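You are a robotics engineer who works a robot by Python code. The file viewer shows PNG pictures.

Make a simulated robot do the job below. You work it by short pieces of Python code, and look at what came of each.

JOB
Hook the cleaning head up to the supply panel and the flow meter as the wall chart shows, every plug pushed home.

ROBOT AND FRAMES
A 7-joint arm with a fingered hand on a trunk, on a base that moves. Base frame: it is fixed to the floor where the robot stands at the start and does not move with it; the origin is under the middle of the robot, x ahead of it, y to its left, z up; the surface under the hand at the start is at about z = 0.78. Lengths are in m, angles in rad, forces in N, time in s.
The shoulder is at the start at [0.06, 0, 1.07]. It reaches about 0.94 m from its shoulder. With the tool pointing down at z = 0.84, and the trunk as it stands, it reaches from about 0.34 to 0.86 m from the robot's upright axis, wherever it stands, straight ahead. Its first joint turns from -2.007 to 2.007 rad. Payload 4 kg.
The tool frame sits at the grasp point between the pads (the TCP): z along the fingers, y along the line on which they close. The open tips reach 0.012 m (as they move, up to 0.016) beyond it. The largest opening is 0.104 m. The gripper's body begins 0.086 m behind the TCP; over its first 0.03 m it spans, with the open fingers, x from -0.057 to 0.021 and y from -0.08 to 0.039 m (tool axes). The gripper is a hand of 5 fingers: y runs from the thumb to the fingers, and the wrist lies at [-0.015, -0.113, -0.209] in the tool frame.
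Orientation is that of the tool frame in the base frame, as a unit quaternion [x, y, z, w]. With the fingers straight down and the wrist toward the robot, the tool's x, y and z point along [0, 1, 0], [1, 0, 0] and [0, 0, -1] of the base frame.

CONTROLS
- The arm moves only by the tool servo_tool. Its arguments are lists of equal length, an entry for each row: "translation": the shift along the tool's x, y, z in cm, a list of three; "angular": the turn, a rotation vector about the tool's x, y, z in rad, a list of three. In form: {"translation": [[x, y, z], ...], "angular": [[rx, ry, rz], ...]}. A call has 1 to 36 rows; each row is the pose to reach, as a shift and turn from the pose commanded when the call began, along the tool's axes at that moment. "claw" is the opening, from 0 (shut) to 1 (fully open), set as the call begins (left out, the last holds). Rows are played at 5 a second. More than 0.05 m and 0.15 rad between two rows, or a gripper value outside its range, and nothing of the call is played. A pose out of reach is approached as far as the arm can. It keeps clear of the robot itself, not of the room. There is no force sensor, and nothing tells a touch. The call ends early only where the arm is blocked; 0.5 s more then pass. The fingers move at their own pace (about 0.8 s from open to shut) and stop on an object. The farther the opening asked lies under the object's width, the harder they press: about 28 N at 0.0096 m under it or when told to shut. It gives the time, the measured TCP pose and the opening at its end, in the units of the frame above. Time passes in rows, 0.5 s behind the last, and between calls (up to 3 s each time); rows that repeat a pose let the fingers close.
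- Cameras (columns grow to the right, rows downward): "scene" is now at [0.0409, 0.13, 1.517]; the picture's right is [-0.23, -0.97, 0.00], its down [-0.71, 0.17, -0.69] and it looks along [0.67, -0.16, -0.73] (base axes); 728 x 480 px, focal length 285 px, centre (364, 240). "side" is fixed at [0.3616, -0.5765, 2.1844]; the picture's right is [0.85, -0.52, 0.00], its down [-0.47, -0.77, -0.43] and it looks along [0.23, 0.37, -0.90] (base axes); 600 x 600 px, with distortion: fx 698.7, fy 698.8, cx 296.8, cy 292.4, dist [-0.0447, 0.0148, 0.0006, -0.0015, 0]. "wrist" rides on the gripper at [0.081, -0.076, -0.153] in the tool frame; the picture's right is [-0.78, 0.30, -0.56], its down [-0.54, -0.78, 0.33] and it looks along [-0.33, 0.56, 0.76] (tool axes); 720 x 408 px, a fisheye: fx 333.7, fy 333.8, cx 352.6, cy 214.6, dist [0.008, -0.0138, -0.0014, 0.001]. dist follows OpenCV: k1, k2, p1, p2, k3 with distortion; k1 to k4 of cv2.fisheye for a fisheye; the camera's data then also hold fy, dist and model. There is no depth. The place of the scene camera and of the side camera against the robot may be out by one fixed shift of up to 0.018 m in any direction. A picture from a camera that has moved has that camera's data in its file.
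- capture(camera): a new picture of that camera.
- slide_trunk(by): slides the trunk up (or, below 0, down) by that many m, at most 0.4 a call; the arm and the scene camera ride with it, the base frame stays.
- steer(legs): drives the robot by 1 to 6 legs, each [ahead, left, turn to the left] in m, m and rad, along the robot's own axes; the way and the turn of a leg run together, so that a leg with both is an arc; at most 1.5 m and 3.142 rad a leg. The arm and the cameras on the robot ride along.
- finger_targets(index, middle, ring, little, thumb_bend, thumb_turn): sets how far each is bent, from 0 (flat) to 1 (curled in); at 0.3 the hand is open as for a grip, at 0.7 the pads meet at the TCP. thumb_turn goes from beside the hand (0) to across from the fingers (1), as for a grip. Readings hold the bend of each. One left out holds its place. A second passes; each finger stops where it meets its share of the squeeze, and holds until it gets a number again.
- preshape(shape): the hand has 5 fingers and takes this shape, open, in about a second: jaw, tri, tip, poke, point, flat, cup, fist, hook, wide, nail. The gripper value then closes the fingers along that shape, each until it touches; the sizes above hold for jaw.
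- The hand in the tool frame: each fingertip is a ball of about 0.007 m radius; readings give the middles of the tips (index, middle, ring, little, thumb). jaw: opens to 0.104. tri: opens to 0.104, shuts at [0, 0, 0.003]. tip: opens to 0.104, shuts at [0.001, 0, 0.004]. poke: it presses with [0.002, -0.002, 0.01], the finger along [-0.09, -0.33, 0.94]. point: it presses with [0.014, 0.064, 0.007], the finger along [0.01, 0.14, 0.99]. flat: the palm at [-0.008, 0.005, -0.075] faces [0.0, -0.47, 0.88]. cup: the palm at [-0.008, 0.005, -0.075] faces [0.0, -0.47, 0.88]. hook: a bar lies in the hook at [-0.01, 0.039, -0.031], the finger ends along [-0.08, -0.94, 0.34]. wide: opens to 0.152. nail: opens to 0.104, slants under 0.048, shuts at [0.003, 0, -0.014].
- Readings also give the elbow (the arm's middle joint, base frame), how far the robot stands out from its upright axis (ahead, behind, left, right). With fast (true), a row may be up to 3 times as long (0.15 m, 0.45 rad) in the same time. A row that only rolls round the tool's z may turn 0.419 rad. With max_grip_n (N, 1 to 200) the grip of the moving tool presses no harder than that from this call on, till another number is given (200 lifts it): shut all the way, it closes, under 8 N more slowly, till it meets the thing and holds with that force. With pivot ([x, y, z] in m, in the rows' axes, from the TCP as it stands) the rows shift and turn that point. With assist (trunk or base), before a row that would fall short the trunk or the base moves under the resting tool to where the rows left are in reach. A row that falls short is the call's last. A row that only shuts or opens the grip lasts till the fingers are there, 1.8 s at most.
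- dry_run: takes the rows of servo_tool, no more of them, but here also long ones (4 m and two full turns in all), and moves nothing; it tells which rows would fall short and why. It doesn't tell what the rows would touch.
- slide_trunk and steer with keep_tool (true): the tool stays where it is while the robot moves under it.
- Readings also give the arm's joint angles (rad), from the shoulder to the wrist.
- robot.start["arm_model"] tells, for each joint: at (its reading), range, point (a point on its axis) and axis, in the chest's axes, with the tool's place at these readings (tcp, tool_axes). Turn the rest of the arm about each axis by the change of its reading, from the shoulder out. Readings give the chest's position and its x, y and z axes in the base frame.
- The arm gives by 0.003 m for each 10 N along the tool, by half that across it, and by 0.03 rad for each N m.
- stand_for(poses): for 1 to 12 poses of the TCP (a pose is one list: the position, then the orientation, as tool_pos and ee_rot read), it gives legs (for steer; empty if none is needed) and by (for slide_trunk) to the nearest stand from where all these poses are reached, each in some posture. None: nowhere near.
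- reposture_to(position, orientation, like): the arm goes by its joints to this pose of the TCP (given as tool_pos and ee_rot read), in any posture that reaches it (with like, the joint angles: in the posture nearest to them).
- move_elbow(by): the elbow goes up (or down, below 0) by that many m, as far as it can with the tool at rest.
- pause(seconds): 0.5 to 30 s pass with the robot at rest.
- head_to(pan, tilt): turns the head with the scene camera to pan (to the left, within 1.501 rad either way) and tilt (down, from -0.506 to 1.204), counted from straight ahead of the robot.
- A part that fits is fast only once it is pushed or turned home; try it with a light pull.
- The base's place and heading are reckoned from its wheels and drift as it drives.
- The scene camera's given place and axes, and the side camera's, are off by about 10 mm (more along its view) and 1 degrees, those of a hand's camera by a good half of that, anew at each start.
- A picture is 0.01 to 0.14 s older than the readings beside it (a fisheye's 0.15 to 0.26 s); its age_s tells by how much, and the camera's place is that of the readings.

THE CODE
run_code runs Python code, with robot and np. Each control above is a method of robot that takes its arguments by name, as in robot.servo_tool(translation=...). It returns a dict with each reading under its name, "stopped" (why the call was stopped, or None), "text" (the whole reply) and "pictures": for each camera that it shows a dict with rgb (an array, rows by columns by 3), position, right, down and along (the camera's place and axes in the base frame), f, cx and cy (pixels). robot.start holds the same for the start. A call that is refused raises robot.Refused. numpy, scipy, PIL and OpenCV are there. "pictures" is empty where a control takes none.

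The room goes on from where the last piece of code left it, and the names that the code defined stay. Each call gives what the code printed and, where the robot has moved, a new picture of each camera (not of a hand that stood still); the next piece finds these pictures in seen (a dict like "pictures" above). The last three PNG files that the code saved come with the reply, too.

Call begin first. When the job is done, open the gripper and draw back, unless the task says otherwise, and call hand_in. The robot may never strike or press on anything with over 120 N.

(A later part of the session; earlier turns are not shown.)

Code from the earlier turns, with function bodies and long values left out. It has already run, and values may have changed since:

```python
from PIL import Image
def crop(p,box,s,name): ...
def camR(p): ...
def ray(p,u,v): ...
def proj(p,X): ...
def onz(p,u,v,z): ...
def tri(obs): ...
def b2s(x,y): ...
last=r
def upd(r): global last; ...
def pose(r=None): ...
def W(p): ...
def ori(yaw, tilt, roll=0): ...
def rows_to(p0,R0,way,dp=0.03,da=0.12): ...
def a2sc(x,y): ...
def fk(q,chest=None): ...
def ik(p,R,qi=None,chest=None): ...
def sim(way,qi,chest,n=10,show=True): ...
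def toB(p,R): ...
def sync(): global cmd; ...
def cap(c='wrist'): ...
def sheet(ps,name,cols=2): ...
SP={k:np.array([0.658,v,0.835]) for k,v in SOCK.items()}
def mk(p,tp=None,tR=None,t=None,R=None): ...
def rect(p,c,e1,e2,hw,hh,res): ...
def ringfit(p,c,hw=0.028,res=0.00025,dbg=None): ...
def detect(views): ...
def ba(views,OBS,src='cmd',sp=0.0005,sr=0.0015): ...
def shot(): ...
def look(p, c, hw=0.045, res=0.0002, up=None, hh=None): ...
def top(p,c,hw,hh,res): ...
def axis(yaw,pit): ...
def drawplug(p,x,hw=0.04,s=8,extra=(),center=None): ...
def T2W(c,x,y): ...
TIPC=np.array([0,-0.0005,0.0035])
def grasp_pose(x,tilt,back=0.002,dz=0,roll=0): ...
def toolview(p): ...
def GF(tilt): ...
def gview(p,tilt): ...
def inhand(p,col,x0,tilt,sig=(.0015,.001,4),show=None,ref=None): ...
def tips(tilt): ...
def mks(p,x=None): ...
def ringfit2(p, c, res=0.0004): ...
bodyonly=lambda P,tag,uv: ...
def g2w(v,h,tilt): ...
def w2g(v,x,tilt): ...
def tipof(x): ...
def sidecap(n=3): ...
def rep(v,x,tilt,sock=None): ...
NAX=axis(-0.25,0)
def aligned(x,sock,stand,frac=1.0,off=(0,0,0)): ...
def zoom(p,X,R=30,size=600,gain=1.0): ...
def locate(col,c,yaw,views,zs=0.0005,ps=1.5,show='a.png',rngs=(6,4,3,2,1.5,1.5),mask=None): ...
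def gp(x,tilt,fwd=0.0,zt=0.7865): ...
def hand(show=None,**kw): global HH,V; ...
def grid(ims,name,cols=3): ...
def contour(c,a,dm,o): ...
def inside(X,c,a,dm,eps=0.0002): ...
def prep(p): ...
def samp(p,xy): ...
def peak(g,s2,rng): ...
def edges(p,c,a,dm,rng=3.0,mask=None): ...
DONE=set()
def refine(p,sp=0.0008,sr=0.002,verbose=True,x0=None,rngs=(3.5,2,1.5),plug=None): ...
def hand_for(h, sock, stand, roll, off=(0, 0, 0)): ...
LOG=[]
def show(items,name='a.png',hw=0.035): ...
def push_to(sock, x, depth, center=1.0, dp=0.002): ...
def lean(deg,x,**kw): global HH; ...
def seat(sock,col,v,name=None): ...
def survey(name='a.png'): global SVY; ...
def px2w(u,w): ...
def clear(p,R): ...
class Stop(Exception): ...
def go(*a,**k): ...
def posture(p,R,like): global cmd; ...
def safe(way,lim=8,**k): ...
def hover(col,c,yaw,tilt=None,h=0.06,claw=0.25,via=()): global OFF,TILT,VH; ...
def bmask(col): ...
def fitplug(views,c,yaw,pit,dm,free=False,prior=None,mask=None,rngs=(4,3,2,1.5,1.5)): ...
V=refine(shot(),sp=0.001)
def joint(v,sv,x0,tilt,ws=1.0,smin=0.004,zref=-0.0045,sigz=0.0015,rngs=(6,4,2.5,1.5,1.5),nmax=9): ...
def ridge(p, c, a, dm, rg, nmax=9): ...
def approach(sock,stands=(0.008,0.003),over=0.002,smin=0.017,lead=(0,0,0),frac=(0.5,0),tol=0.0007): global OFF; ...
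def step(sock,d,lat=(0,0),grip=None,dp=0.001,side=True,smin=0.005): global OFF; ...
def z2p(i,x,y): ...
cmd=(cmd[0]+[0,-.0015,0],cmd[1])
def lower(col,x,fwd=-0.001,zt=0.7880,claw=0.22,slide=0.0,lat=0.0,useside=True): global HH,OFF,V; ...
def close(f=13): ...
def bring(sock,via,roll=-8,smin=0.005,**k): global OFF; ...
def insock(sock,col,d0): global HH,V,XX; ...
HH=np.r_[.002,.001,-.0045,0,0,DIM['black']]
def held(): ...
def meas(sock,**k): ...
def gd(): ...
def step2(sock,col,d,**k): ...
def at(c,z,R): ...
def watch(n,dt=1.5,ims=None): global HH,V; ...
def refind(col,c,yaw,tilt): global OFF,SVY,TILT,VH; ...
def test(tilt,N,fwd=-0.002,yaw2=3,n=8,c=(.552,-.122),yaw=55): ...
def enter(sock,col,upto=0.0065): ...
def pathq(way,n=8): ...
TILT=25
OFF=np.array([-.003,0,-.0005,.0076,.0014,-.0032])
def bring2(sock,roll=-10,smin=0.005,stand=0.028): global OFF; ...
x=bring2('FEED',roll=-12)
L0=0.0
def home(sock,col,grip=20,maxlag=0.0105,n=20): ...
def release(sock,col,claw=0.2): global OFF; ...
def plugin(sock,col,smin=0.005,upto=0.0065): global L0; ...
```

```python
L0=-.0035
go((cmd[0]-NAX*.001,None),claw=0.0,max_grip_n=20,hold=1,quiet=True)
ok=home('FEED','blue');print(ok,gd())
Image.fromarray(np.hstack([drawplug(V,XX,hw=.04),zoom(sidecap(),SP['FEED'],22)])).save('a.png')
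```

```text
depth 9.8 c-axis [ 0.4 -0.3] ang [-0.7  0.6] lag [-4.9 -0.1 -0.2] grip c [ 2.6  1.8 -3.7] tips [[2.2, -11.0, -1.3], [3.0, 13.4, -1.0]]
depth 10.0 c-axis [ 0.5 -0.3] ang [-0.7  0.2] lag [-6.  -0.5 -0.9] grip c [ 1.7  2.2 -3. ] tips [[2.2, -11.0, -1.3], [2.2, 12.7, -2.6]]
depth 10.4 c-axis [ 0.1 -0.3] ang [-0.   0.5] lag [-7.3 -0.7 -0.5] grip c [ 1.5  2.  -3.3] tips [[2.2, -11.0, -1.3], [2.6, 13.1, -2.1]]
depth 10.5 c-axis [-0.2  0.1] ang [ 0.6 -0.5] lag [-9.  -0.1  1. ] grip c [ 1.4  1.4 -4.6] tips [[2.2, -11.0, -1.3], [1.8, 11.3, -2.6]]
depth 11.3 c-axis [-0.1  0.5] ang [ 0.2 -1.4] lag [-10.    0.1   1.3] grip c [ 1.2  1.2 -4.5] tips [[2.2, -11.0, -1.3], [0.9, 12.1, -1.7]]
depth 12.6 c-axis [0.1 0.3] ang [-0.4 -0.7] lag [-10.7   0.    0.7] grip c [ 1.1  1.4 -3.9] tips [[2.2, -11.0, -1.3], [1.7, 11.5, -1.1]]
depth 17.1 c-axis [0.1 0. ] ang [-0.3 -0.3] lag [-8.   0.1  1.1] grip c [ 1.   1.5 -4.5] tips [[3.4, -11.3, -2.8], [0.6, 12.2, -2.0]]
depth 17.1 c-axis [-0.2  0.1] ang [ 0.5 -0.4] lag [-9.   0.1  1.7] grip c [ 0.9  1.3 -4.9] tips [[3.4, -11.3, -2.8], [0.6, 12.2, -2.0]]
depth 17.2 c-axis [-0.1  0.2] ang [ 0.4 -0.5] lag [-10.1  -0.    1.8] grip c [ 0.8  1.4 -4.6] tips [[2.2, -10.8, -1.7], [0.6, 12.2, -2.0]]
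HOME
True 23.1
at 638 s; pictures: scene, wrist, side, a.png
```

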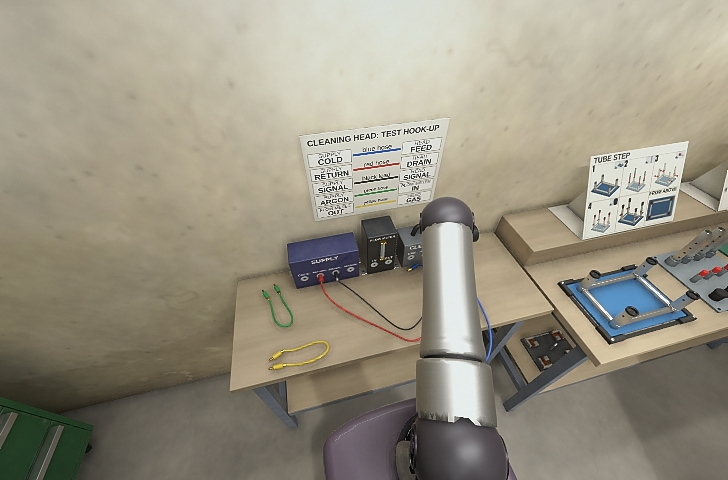

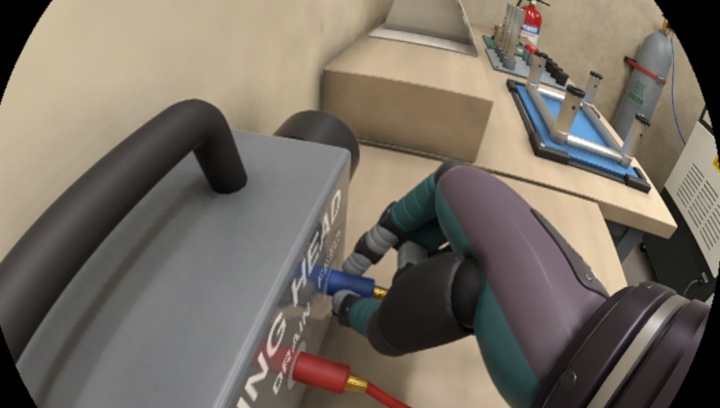

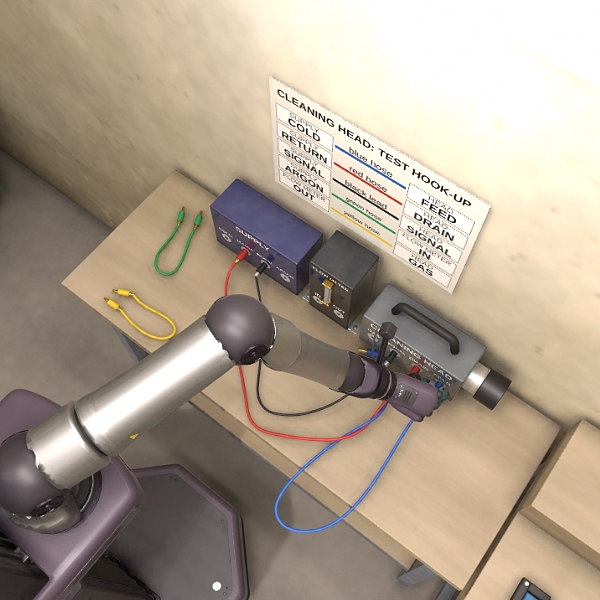

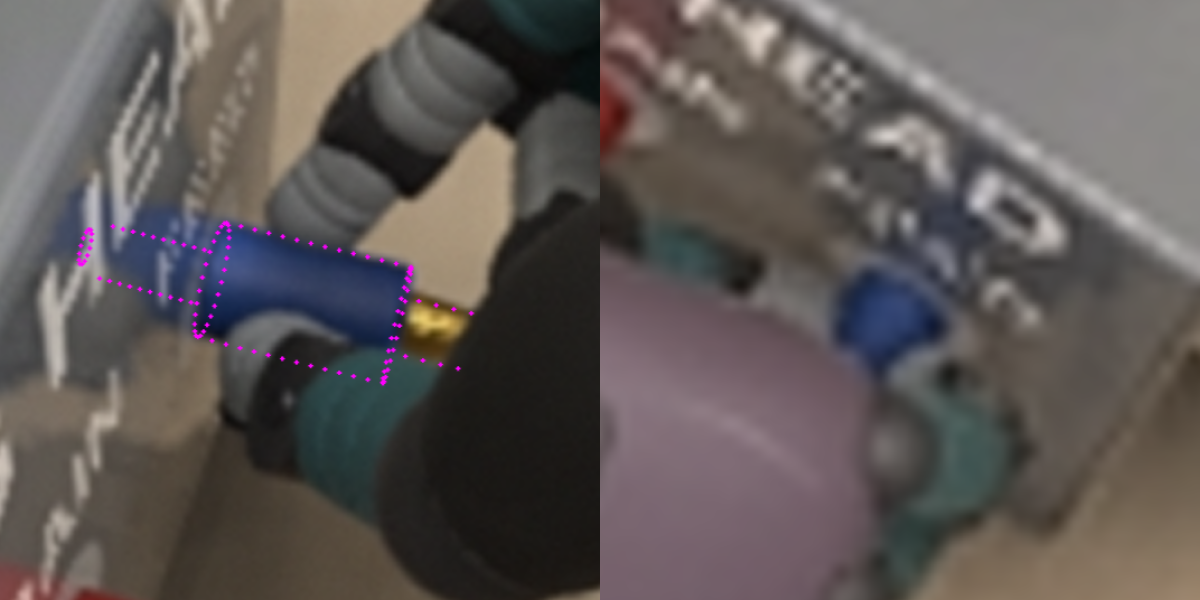

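```python
release('FEED','blue')
safe([(cmd[0]+[-.05,0,.04],None),((.42,-.68,.96),ori(15,35,-10))],lim=-3,hold=1)
Image.fromarray(top(sidecap(),(.46,-.50,.784),.36,.28,.0005)).save('c.png')
```

```text
depth 16.9 c-axis [0.2 0. ] ang [-0.7 -0.4] lag [-1.9 -0.3  1.7] grip c [ 0.9  1.9 -4.5] tips [[2.2, -10.8, -1.7], [2.0, 13.4, -1.5]]
refine ['DRAIN', 'FEED'] [-3.3 -0.6  0.7  9.   1.9 -3.1] med 0.19
FEED gap body-ring mm 0.5 [-0.3  0. ] 0.15 32
at [ 0.4174 -0.6784  0.9586] err mm [-2.6  1.6 -1.4] deg [ 0.11  0.06 -0.09] gap 0.0232 q [0.972, 0.85, -0.042, 1.981, -0.384, -0.714, 0.911]
at 645 s; pictures: scene, wrist, side, b.png, c.png
```

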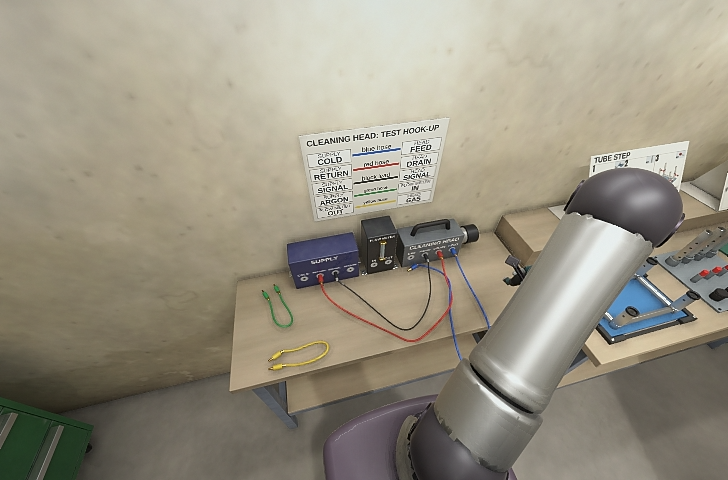

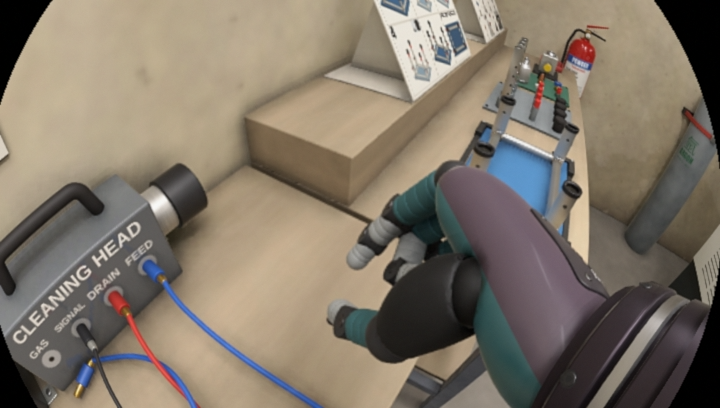

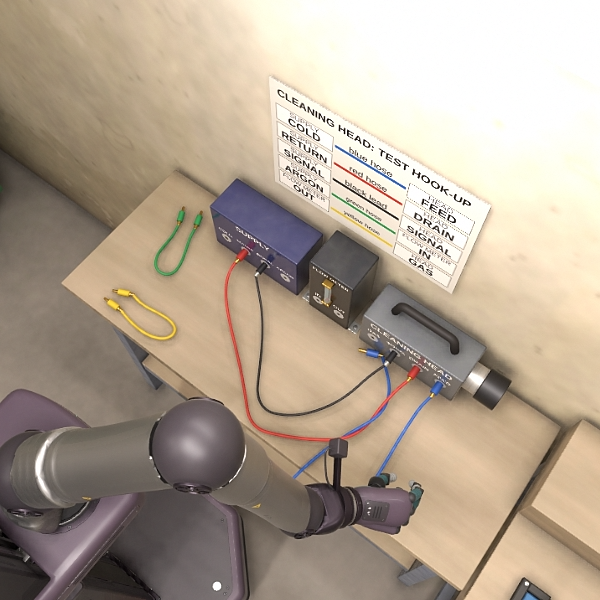

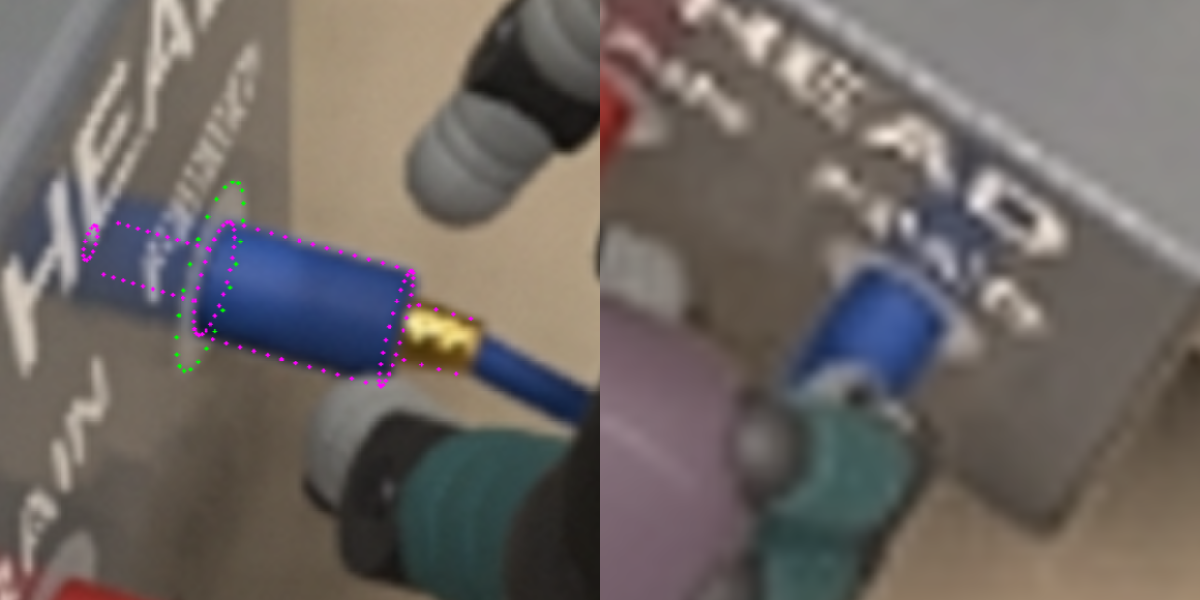

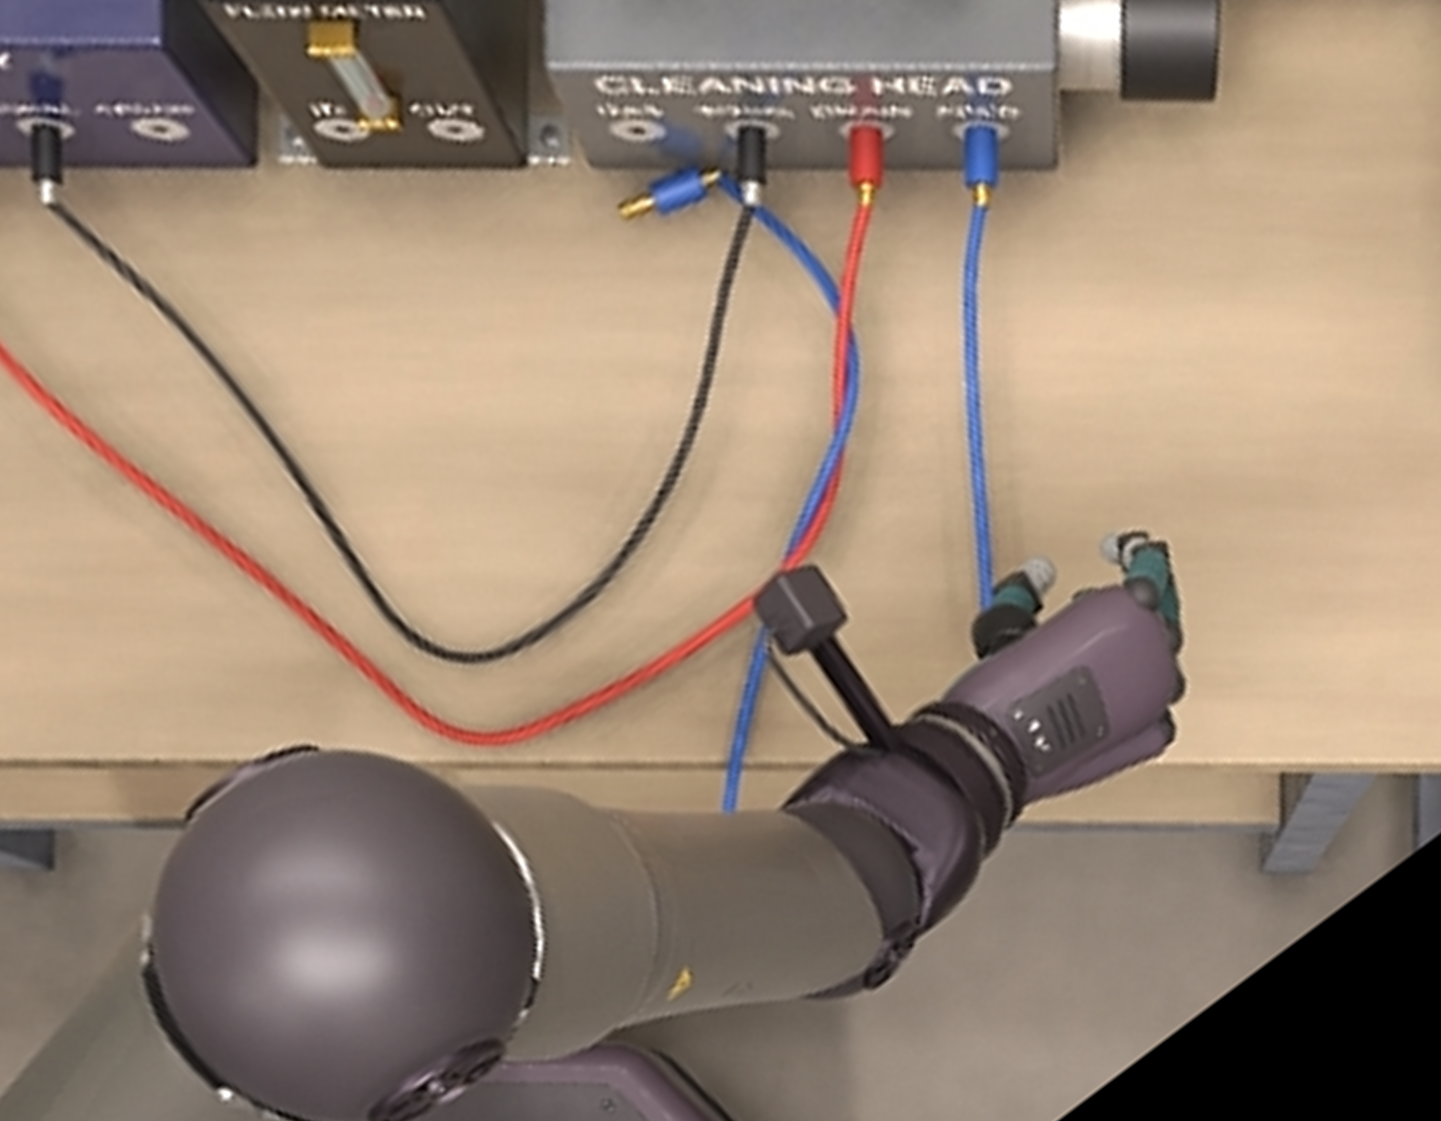

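```python
TILT=15;R=ori(172,15,0)
way=[((.36,-.60,.93),ori(90,25,0)),at((.33,-.52,0),.88,R),at((.328,-.502,0),.812,R)]
pathq(way+[at((.328,-.502,0),.779,R),at((.22,-.53,0),.86,R),at((.16,-.55,0),1.04,R),at((.30,-.52,0),1.19,R),at((.40,-.22,0),1.19,ori(120,15))])
```

```text
q [ 1.15  0.95 -0.01  1.62 -2.15 -0.97  1.37] err 0.0
  q [ 0.85  1.06  0.    1.5  -2.8  -1.22  0.71] err 0.0
  q [ 0.83  1.21  0.    1.48 -2.77 -1.1   0.68] err 0.0
  q [ 0.83  1.29  0.    1.42 -2.76 -1.07  0.66] err 0.0
  q [ 1.01  1.04 -0.06  1.69 -2.86 -1.1   0.51] err 0.0
  q [ 0.88  0.62 -0.42  1.8  -2.86 -1.48  0.35] err 0.0
  q [ 0.9   0.45  0.    1.5  -2.84 -1.82  0.87] err 0.0
  q [ 0.26 -0.07  0.01  2.12 -2.34 -0.92  2.01] err 0.0
  min|q6| 0.7 maxstep 0.27
at 645 s; pictures: none, as the robot has not moved
```

```python
print([j['range'] for j in robot.start['arm_model']['joints']] if 'joints' in robot.start['arm_model'] else robot.start['arm_model'])
R=ori(166,15,0)
safe([((.36,-.60,.93),ori(90,25,0)),at((.33,-.52,0),.88,R),at((.328,-.502,0),.815,R)],claw=0.14,max_grip_n=200,dp=.03,hold=1);tips(15)
v=refine(shot(),sp=.002);OFF=v['off'].copy();print(v['ep']+v['eR']@TIPC,pose()[0]-cmd[0])
sv=sidecap()
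Image.fromarray(np.hstack([top(v,(.34,-.50,.782),.06,.08,.0002),top(sv,(.34,-.50,.782),.06,.08,.0002)])).save('a.png')
```

```text
{'at': [-0.15045, -0.12444, 0.04503, 1.75039, -0.14539, 0.88471, 0.25237], 'range': [[-1.95477, 1.95477], [-0.31416, 2.70526], [-2.56563, 2.56563], [0.03491, 2.6529], [-2.86234, 2.86234], [-2.00713, 2.00713], [-3.00197, 3.00197]], 'point': [[0.0594, -0.0007, -0.0999], [0.0594, -0.0008, 0.0001], [0.0464, -0.0028, 0.1043], [0.0162, -0.0076, 0.3474], [0.1259, 0.0141, 0.3413], [0.359, 0.0601, 0.3283], [0.4012, 0.0601, 0.2725]], 'axis': [[0.0006, 0.0007, -1.0], [-0.1498, 0.9887, 0.0007], [-0.1234, -0.0194, 0.9922], [-0.1938, 0.981, -0.005], [0.9796, 0.1933, -0.0545], [-0.1994, 0.9685, -0.1495], [0.6022, 0.0007, -0.7984]], 'slides': [False, False, False, False, False, False, False], 'tcp': [0.4726, 0.0753, 0.1192], 'tool_axes': [[0.0, 1.0, 0.0009], [1.0, 0.0, 0.0005], [0.0005, 0.0009, -1.0]]}
at [ 0.3263 -0.5017  0.8186] err mm [-2.7 -0.   0.2] deg [ 0.32 -0.02 -0.53] gap 0.0151 q [0.702, 1.211, -0.229, 1.503, -2.475, -1.164, 0.553]
tips [[1.8, -14.0, -2.8], [0.8, 14.9, -3.1]] gap 0.0151 [0.64, 0.93, 0.95, 0.96, 0.65, 1.0]
refine [] [-3.5 -0.3  1.7  9.2  1.9 -4.8] med 0
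[ 0.3245 -0.5022  0.8167] [-0.0027  0.0001  0.    ]
at 652 s; pictures: scene, wrist, side, a.png
```

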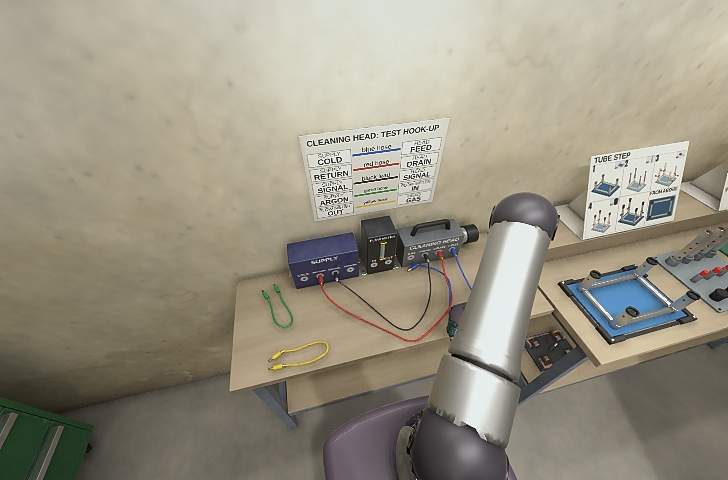

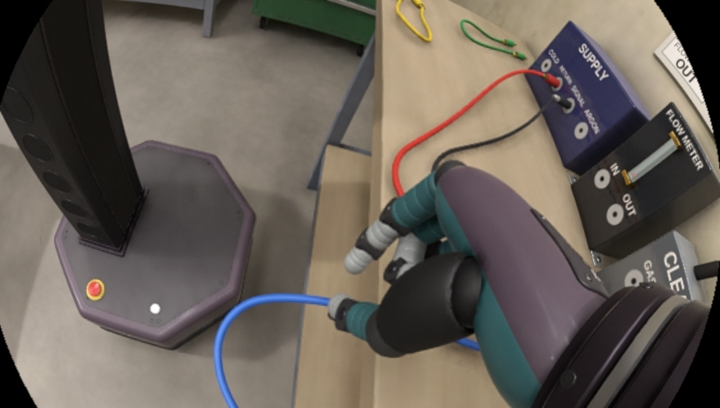

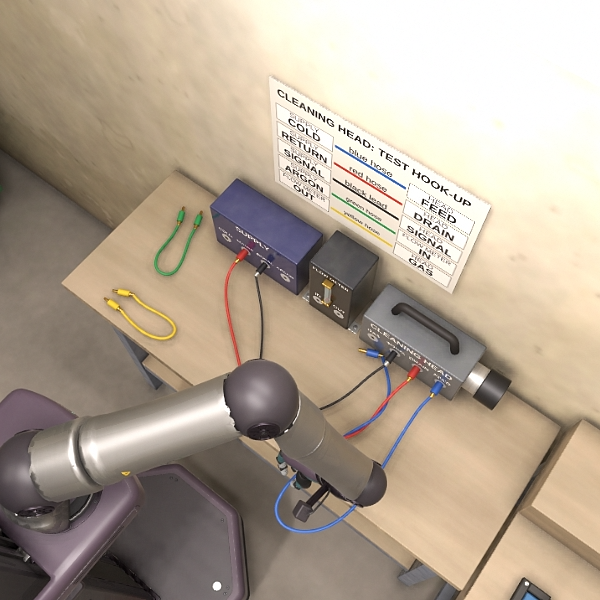

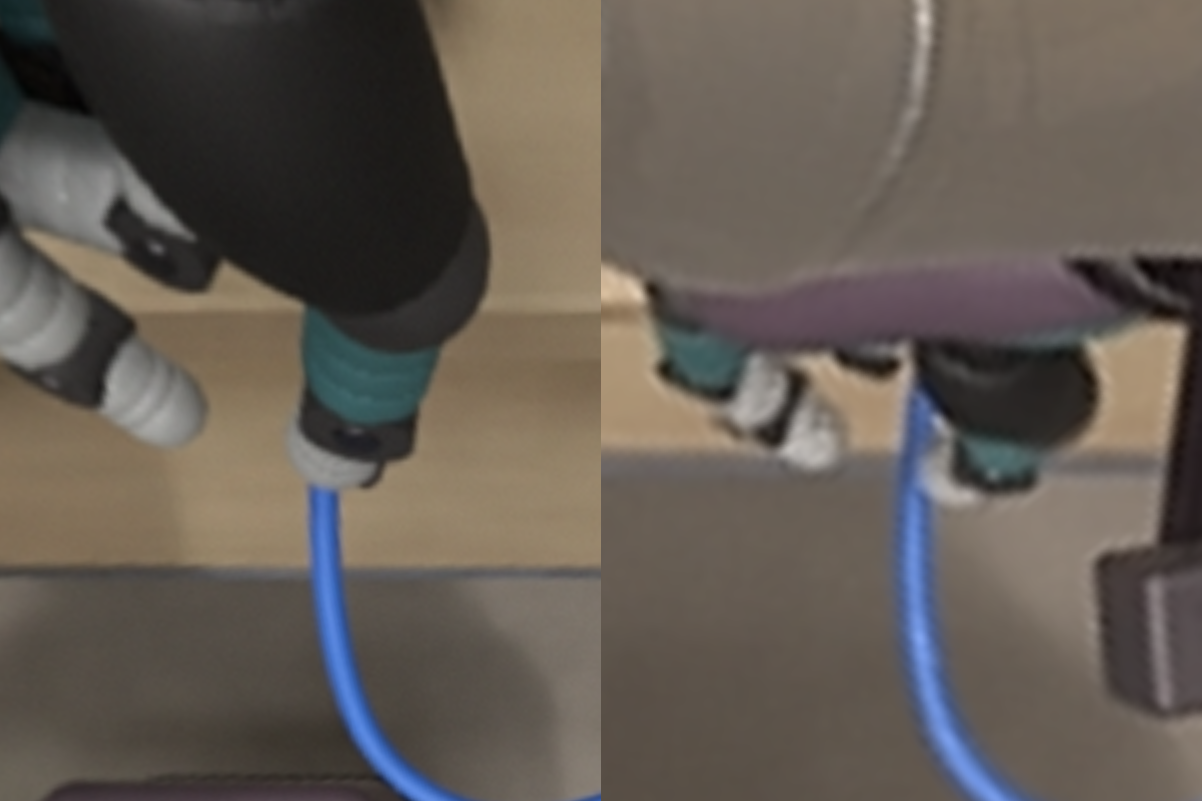

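```python
R=ori(170,15,0);OFF[:3]=(-.003,0,0)
p,_=at((.334,-.5035,0),.7785,R);p=p-OFF[:3]
go([(p+[0,0,.015],R),(p,R)],dp=.007,hold=1)
v1=shot()
go((cmd[0],R),claw=0.0,max_grip_n=5,hold=3,quiet=True);go((cmd[0],R),claw=0.0,max_grip_n=8,hold=1,quiet=True);tips(15);print(gd())
v2=shot()
Image.fromarray(np.hstack([zoom(v1,pose()[0],70),zoom(v2,pose()[0],70)])).save('a.png')
```

```text
at [ 0.3357 -0.5019  0.7822] err mm [-2.2  1.3  0.3] deg [-0.04  0.02 -0.2 ] gap 0.0151 q [0.688, 1.312, -0.209, 1.407, -2.506, -1.148, 0.541]
tips [[2.3, -7.5, -5.1], [1.4, 8.1, -4.8]] gap 0.0002 [0.64, 1.0, 1.0, 1.0, 0.32, 1.0]
15.6
at 657 s; pictures: scene, wrist, side, a.png
```

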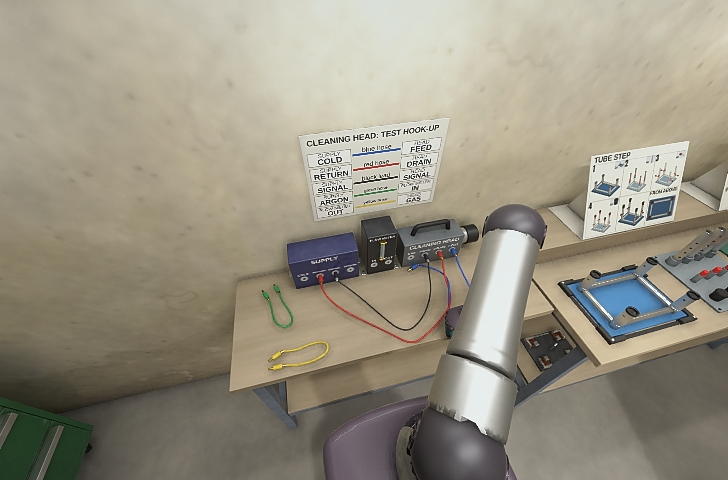

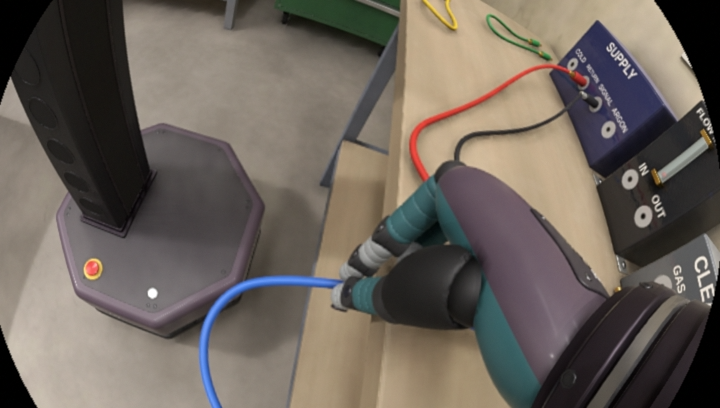

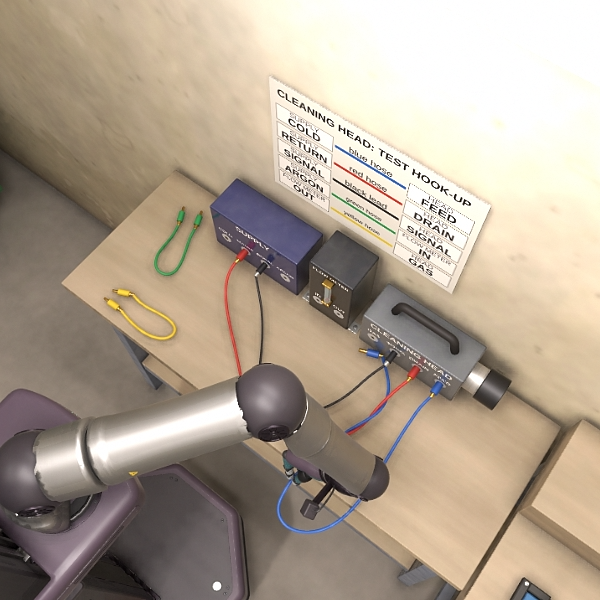

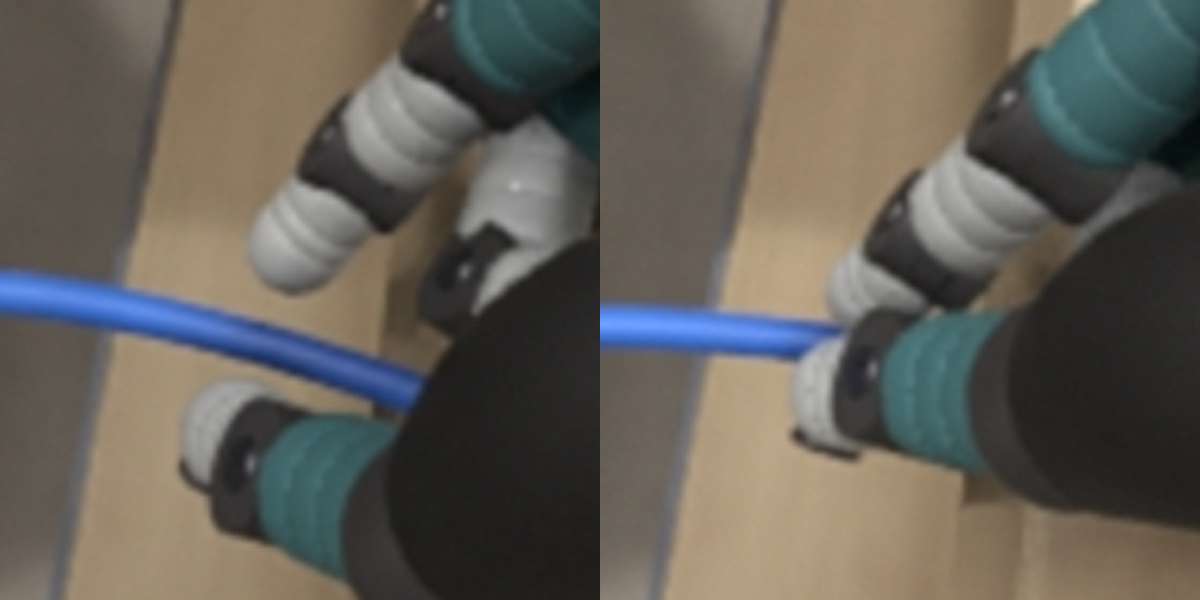

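```python
ims=[]
for c in [(.27,-.515,.79),(.21,-.53,.81),(.17,-.54,.87)]:
    go(at(c,c[2],R),dp=.012,hold=0);print(gd())
    ims.append(top(sidecap(),(.46,-.53,.784),.14,.24,.0005))
    if gd()<13: break
Image.fromarray(np.hstack(ims)).save('a.png')
```

```text
at [ 0.2679 -0.5134  0.7935] err mm [-3.1  1.3  0.1] deg [ 0.02 -0.24 -0.1 ] gap 0.0002 q [0.74, 1.264, -0.291, 1.55, -2.487, -1.122, 0.377]
15.6
at [ 0.2098 -0.5287  0.8135] err mm [-1.2  1.   0.1] deg [ 0.02 -0.24 -0.1 ] gap 0.0002 q [0.812, 1.21, -0.358, 1.648, -2.519, -1.121, 0.255]
15.6
at [ 0.1695 -0.5384  0.8729] err mm [-1.5  1.2 -0.5] deg [ 0.04  0.25 -0.08] gap 0.0002 q [0.806, 1.079, -0.482, 1.747, -2.553, -1.204, 0.173]
14.9
at 664 s; pictures: scene, wrist, side, a.png
```

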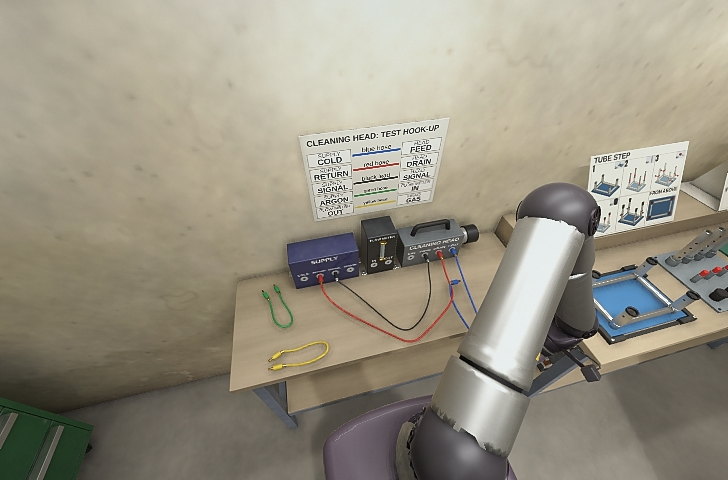

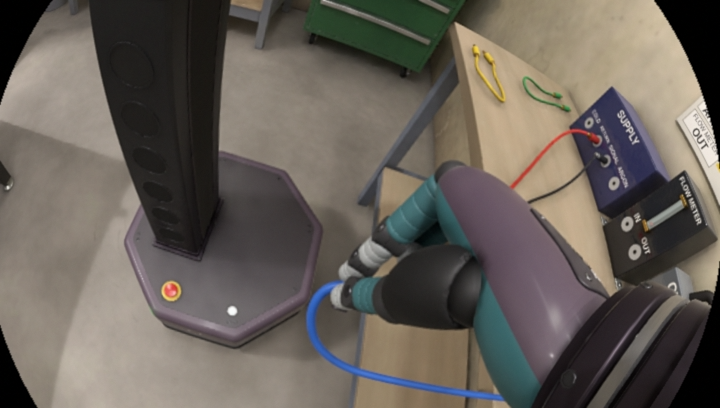

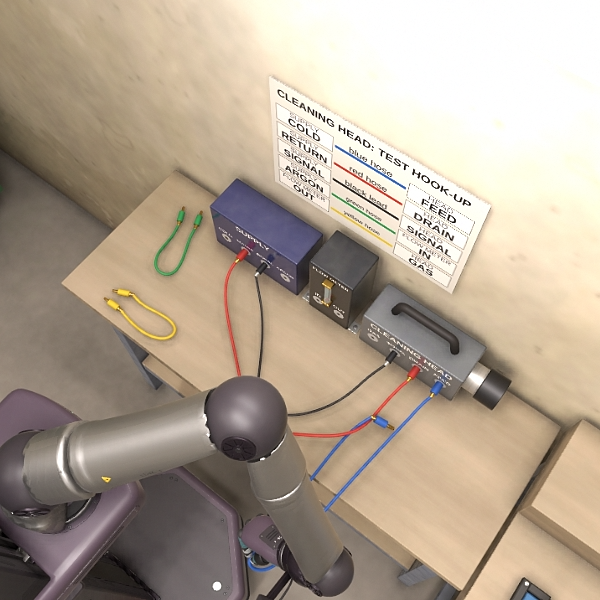

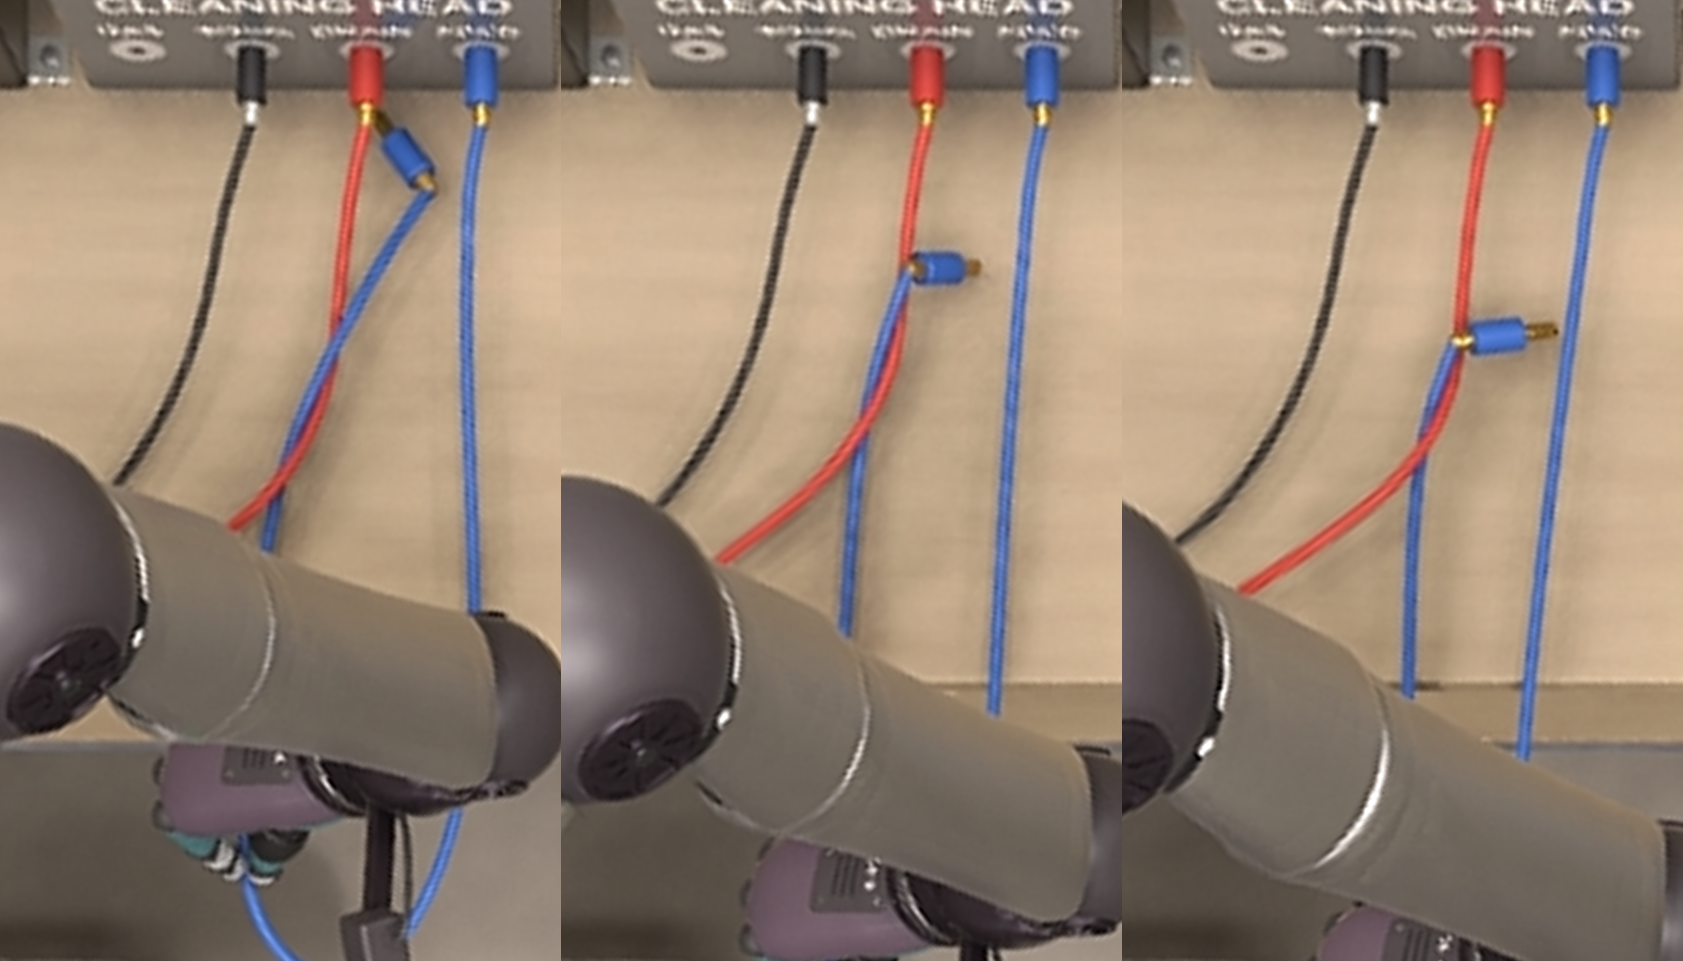

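```python
ims=[]
for c in [(.15,-.535,.90),(.14,-.53,.96)]:
    go(at(c,c[2],R),dp=.010,hold=0);print(gd())
    ims.append(top(sidecap(),(.46,-.50,.784),.17,.24,.0005))
    if gd()<13: break
Image.fromarray(np.hstack(ims)).save('a.png')
```

```text
at [ 0.1487 -0.5328  0.904 ] err mm [-2.3  1.9  0.6] deg [ 0.04  0.25 -0.08] gap 0.0002 q [0.805, 0.997, -0.529, 1.82, -2.59, -1.225, 0.14]
6.7
at 666 s; pictures: scene, wrist, side, a.png
```

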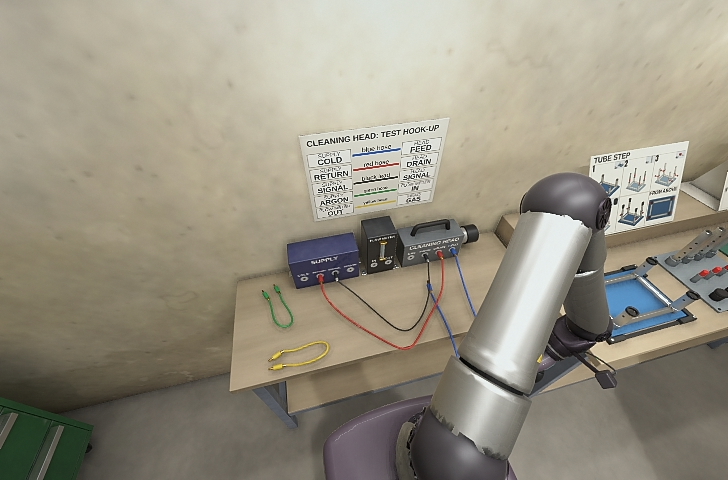

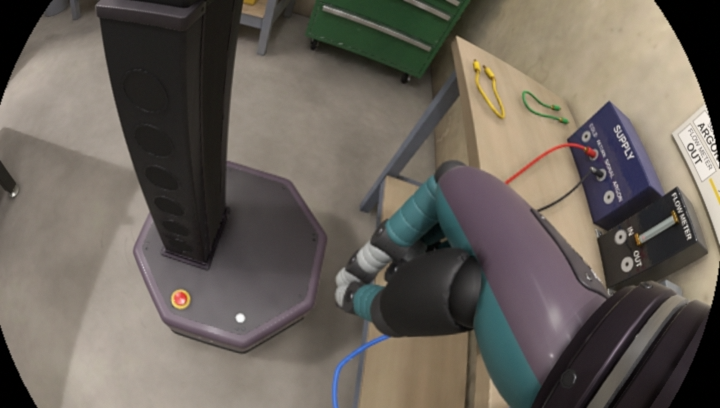

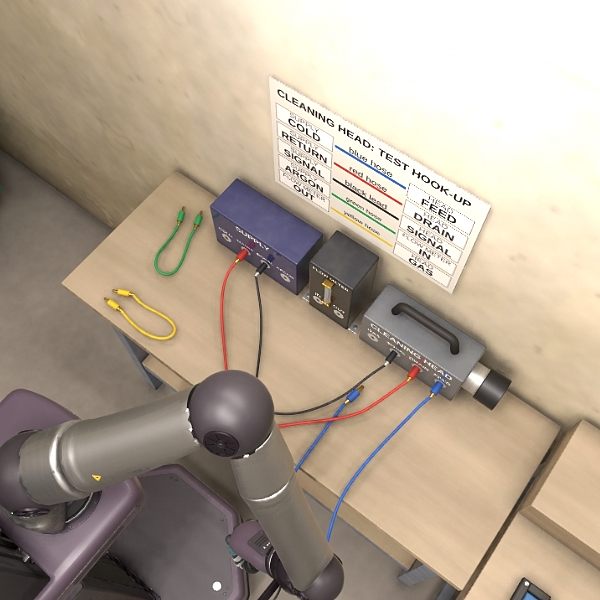

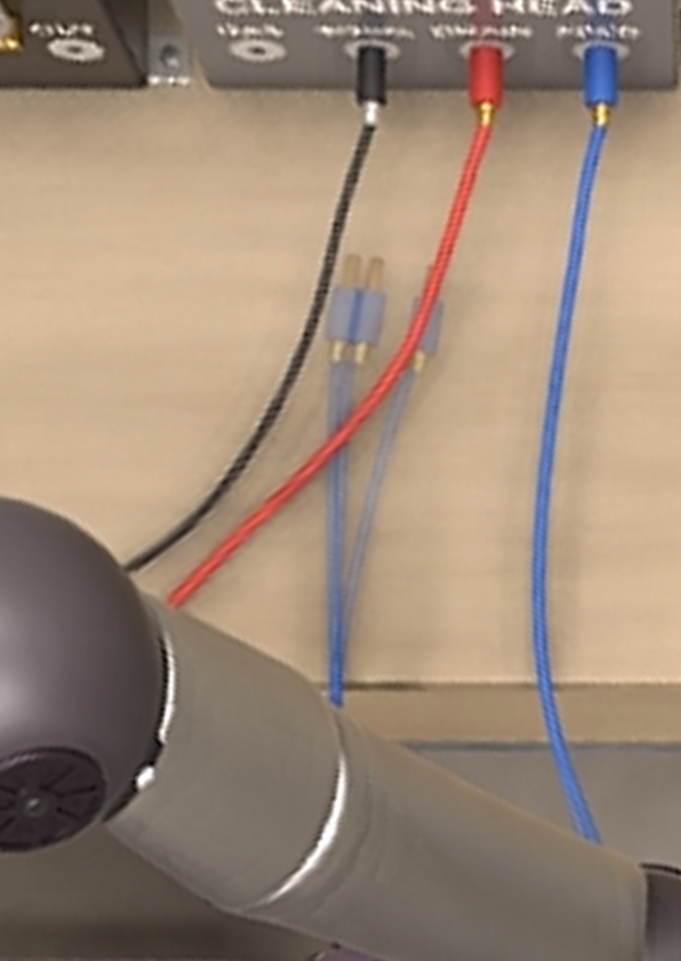

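```python
way=[((.25,-.62,.95),ori(130,20,0)),((.40,-.74,.97),ori(60,35,0))];pathq(way)
safe(way,claw=0.24,max_grip_n=200,dp=.03,hold=1)
survey('c.png')
Image.fromarray(top(SVY,(.42,-.50,.784),.22,.30,.0005)).save('a.png')
```

```text
q [ 1.25  0.96 -0.    1.46 -2.65 -1.32  1.03] err 0.0
  q [ 1.24  1.07  0.    1.26 -2.04 -0.98  1.89] err 0.0
  min|q6| 0.98 maxstep 0.4
at [ 0.3956 -0.7399  0.9677] err mm [-4.4  0.1 -2.3] deg [ 0.26 -0.03  0.04] gap 0.0243 q [0.97, 1.131, -0.487, 1.255, -1.653, -1.241, 1.815]
at 672 s; pictures: scene, wrist, side, c.png, a.png
```

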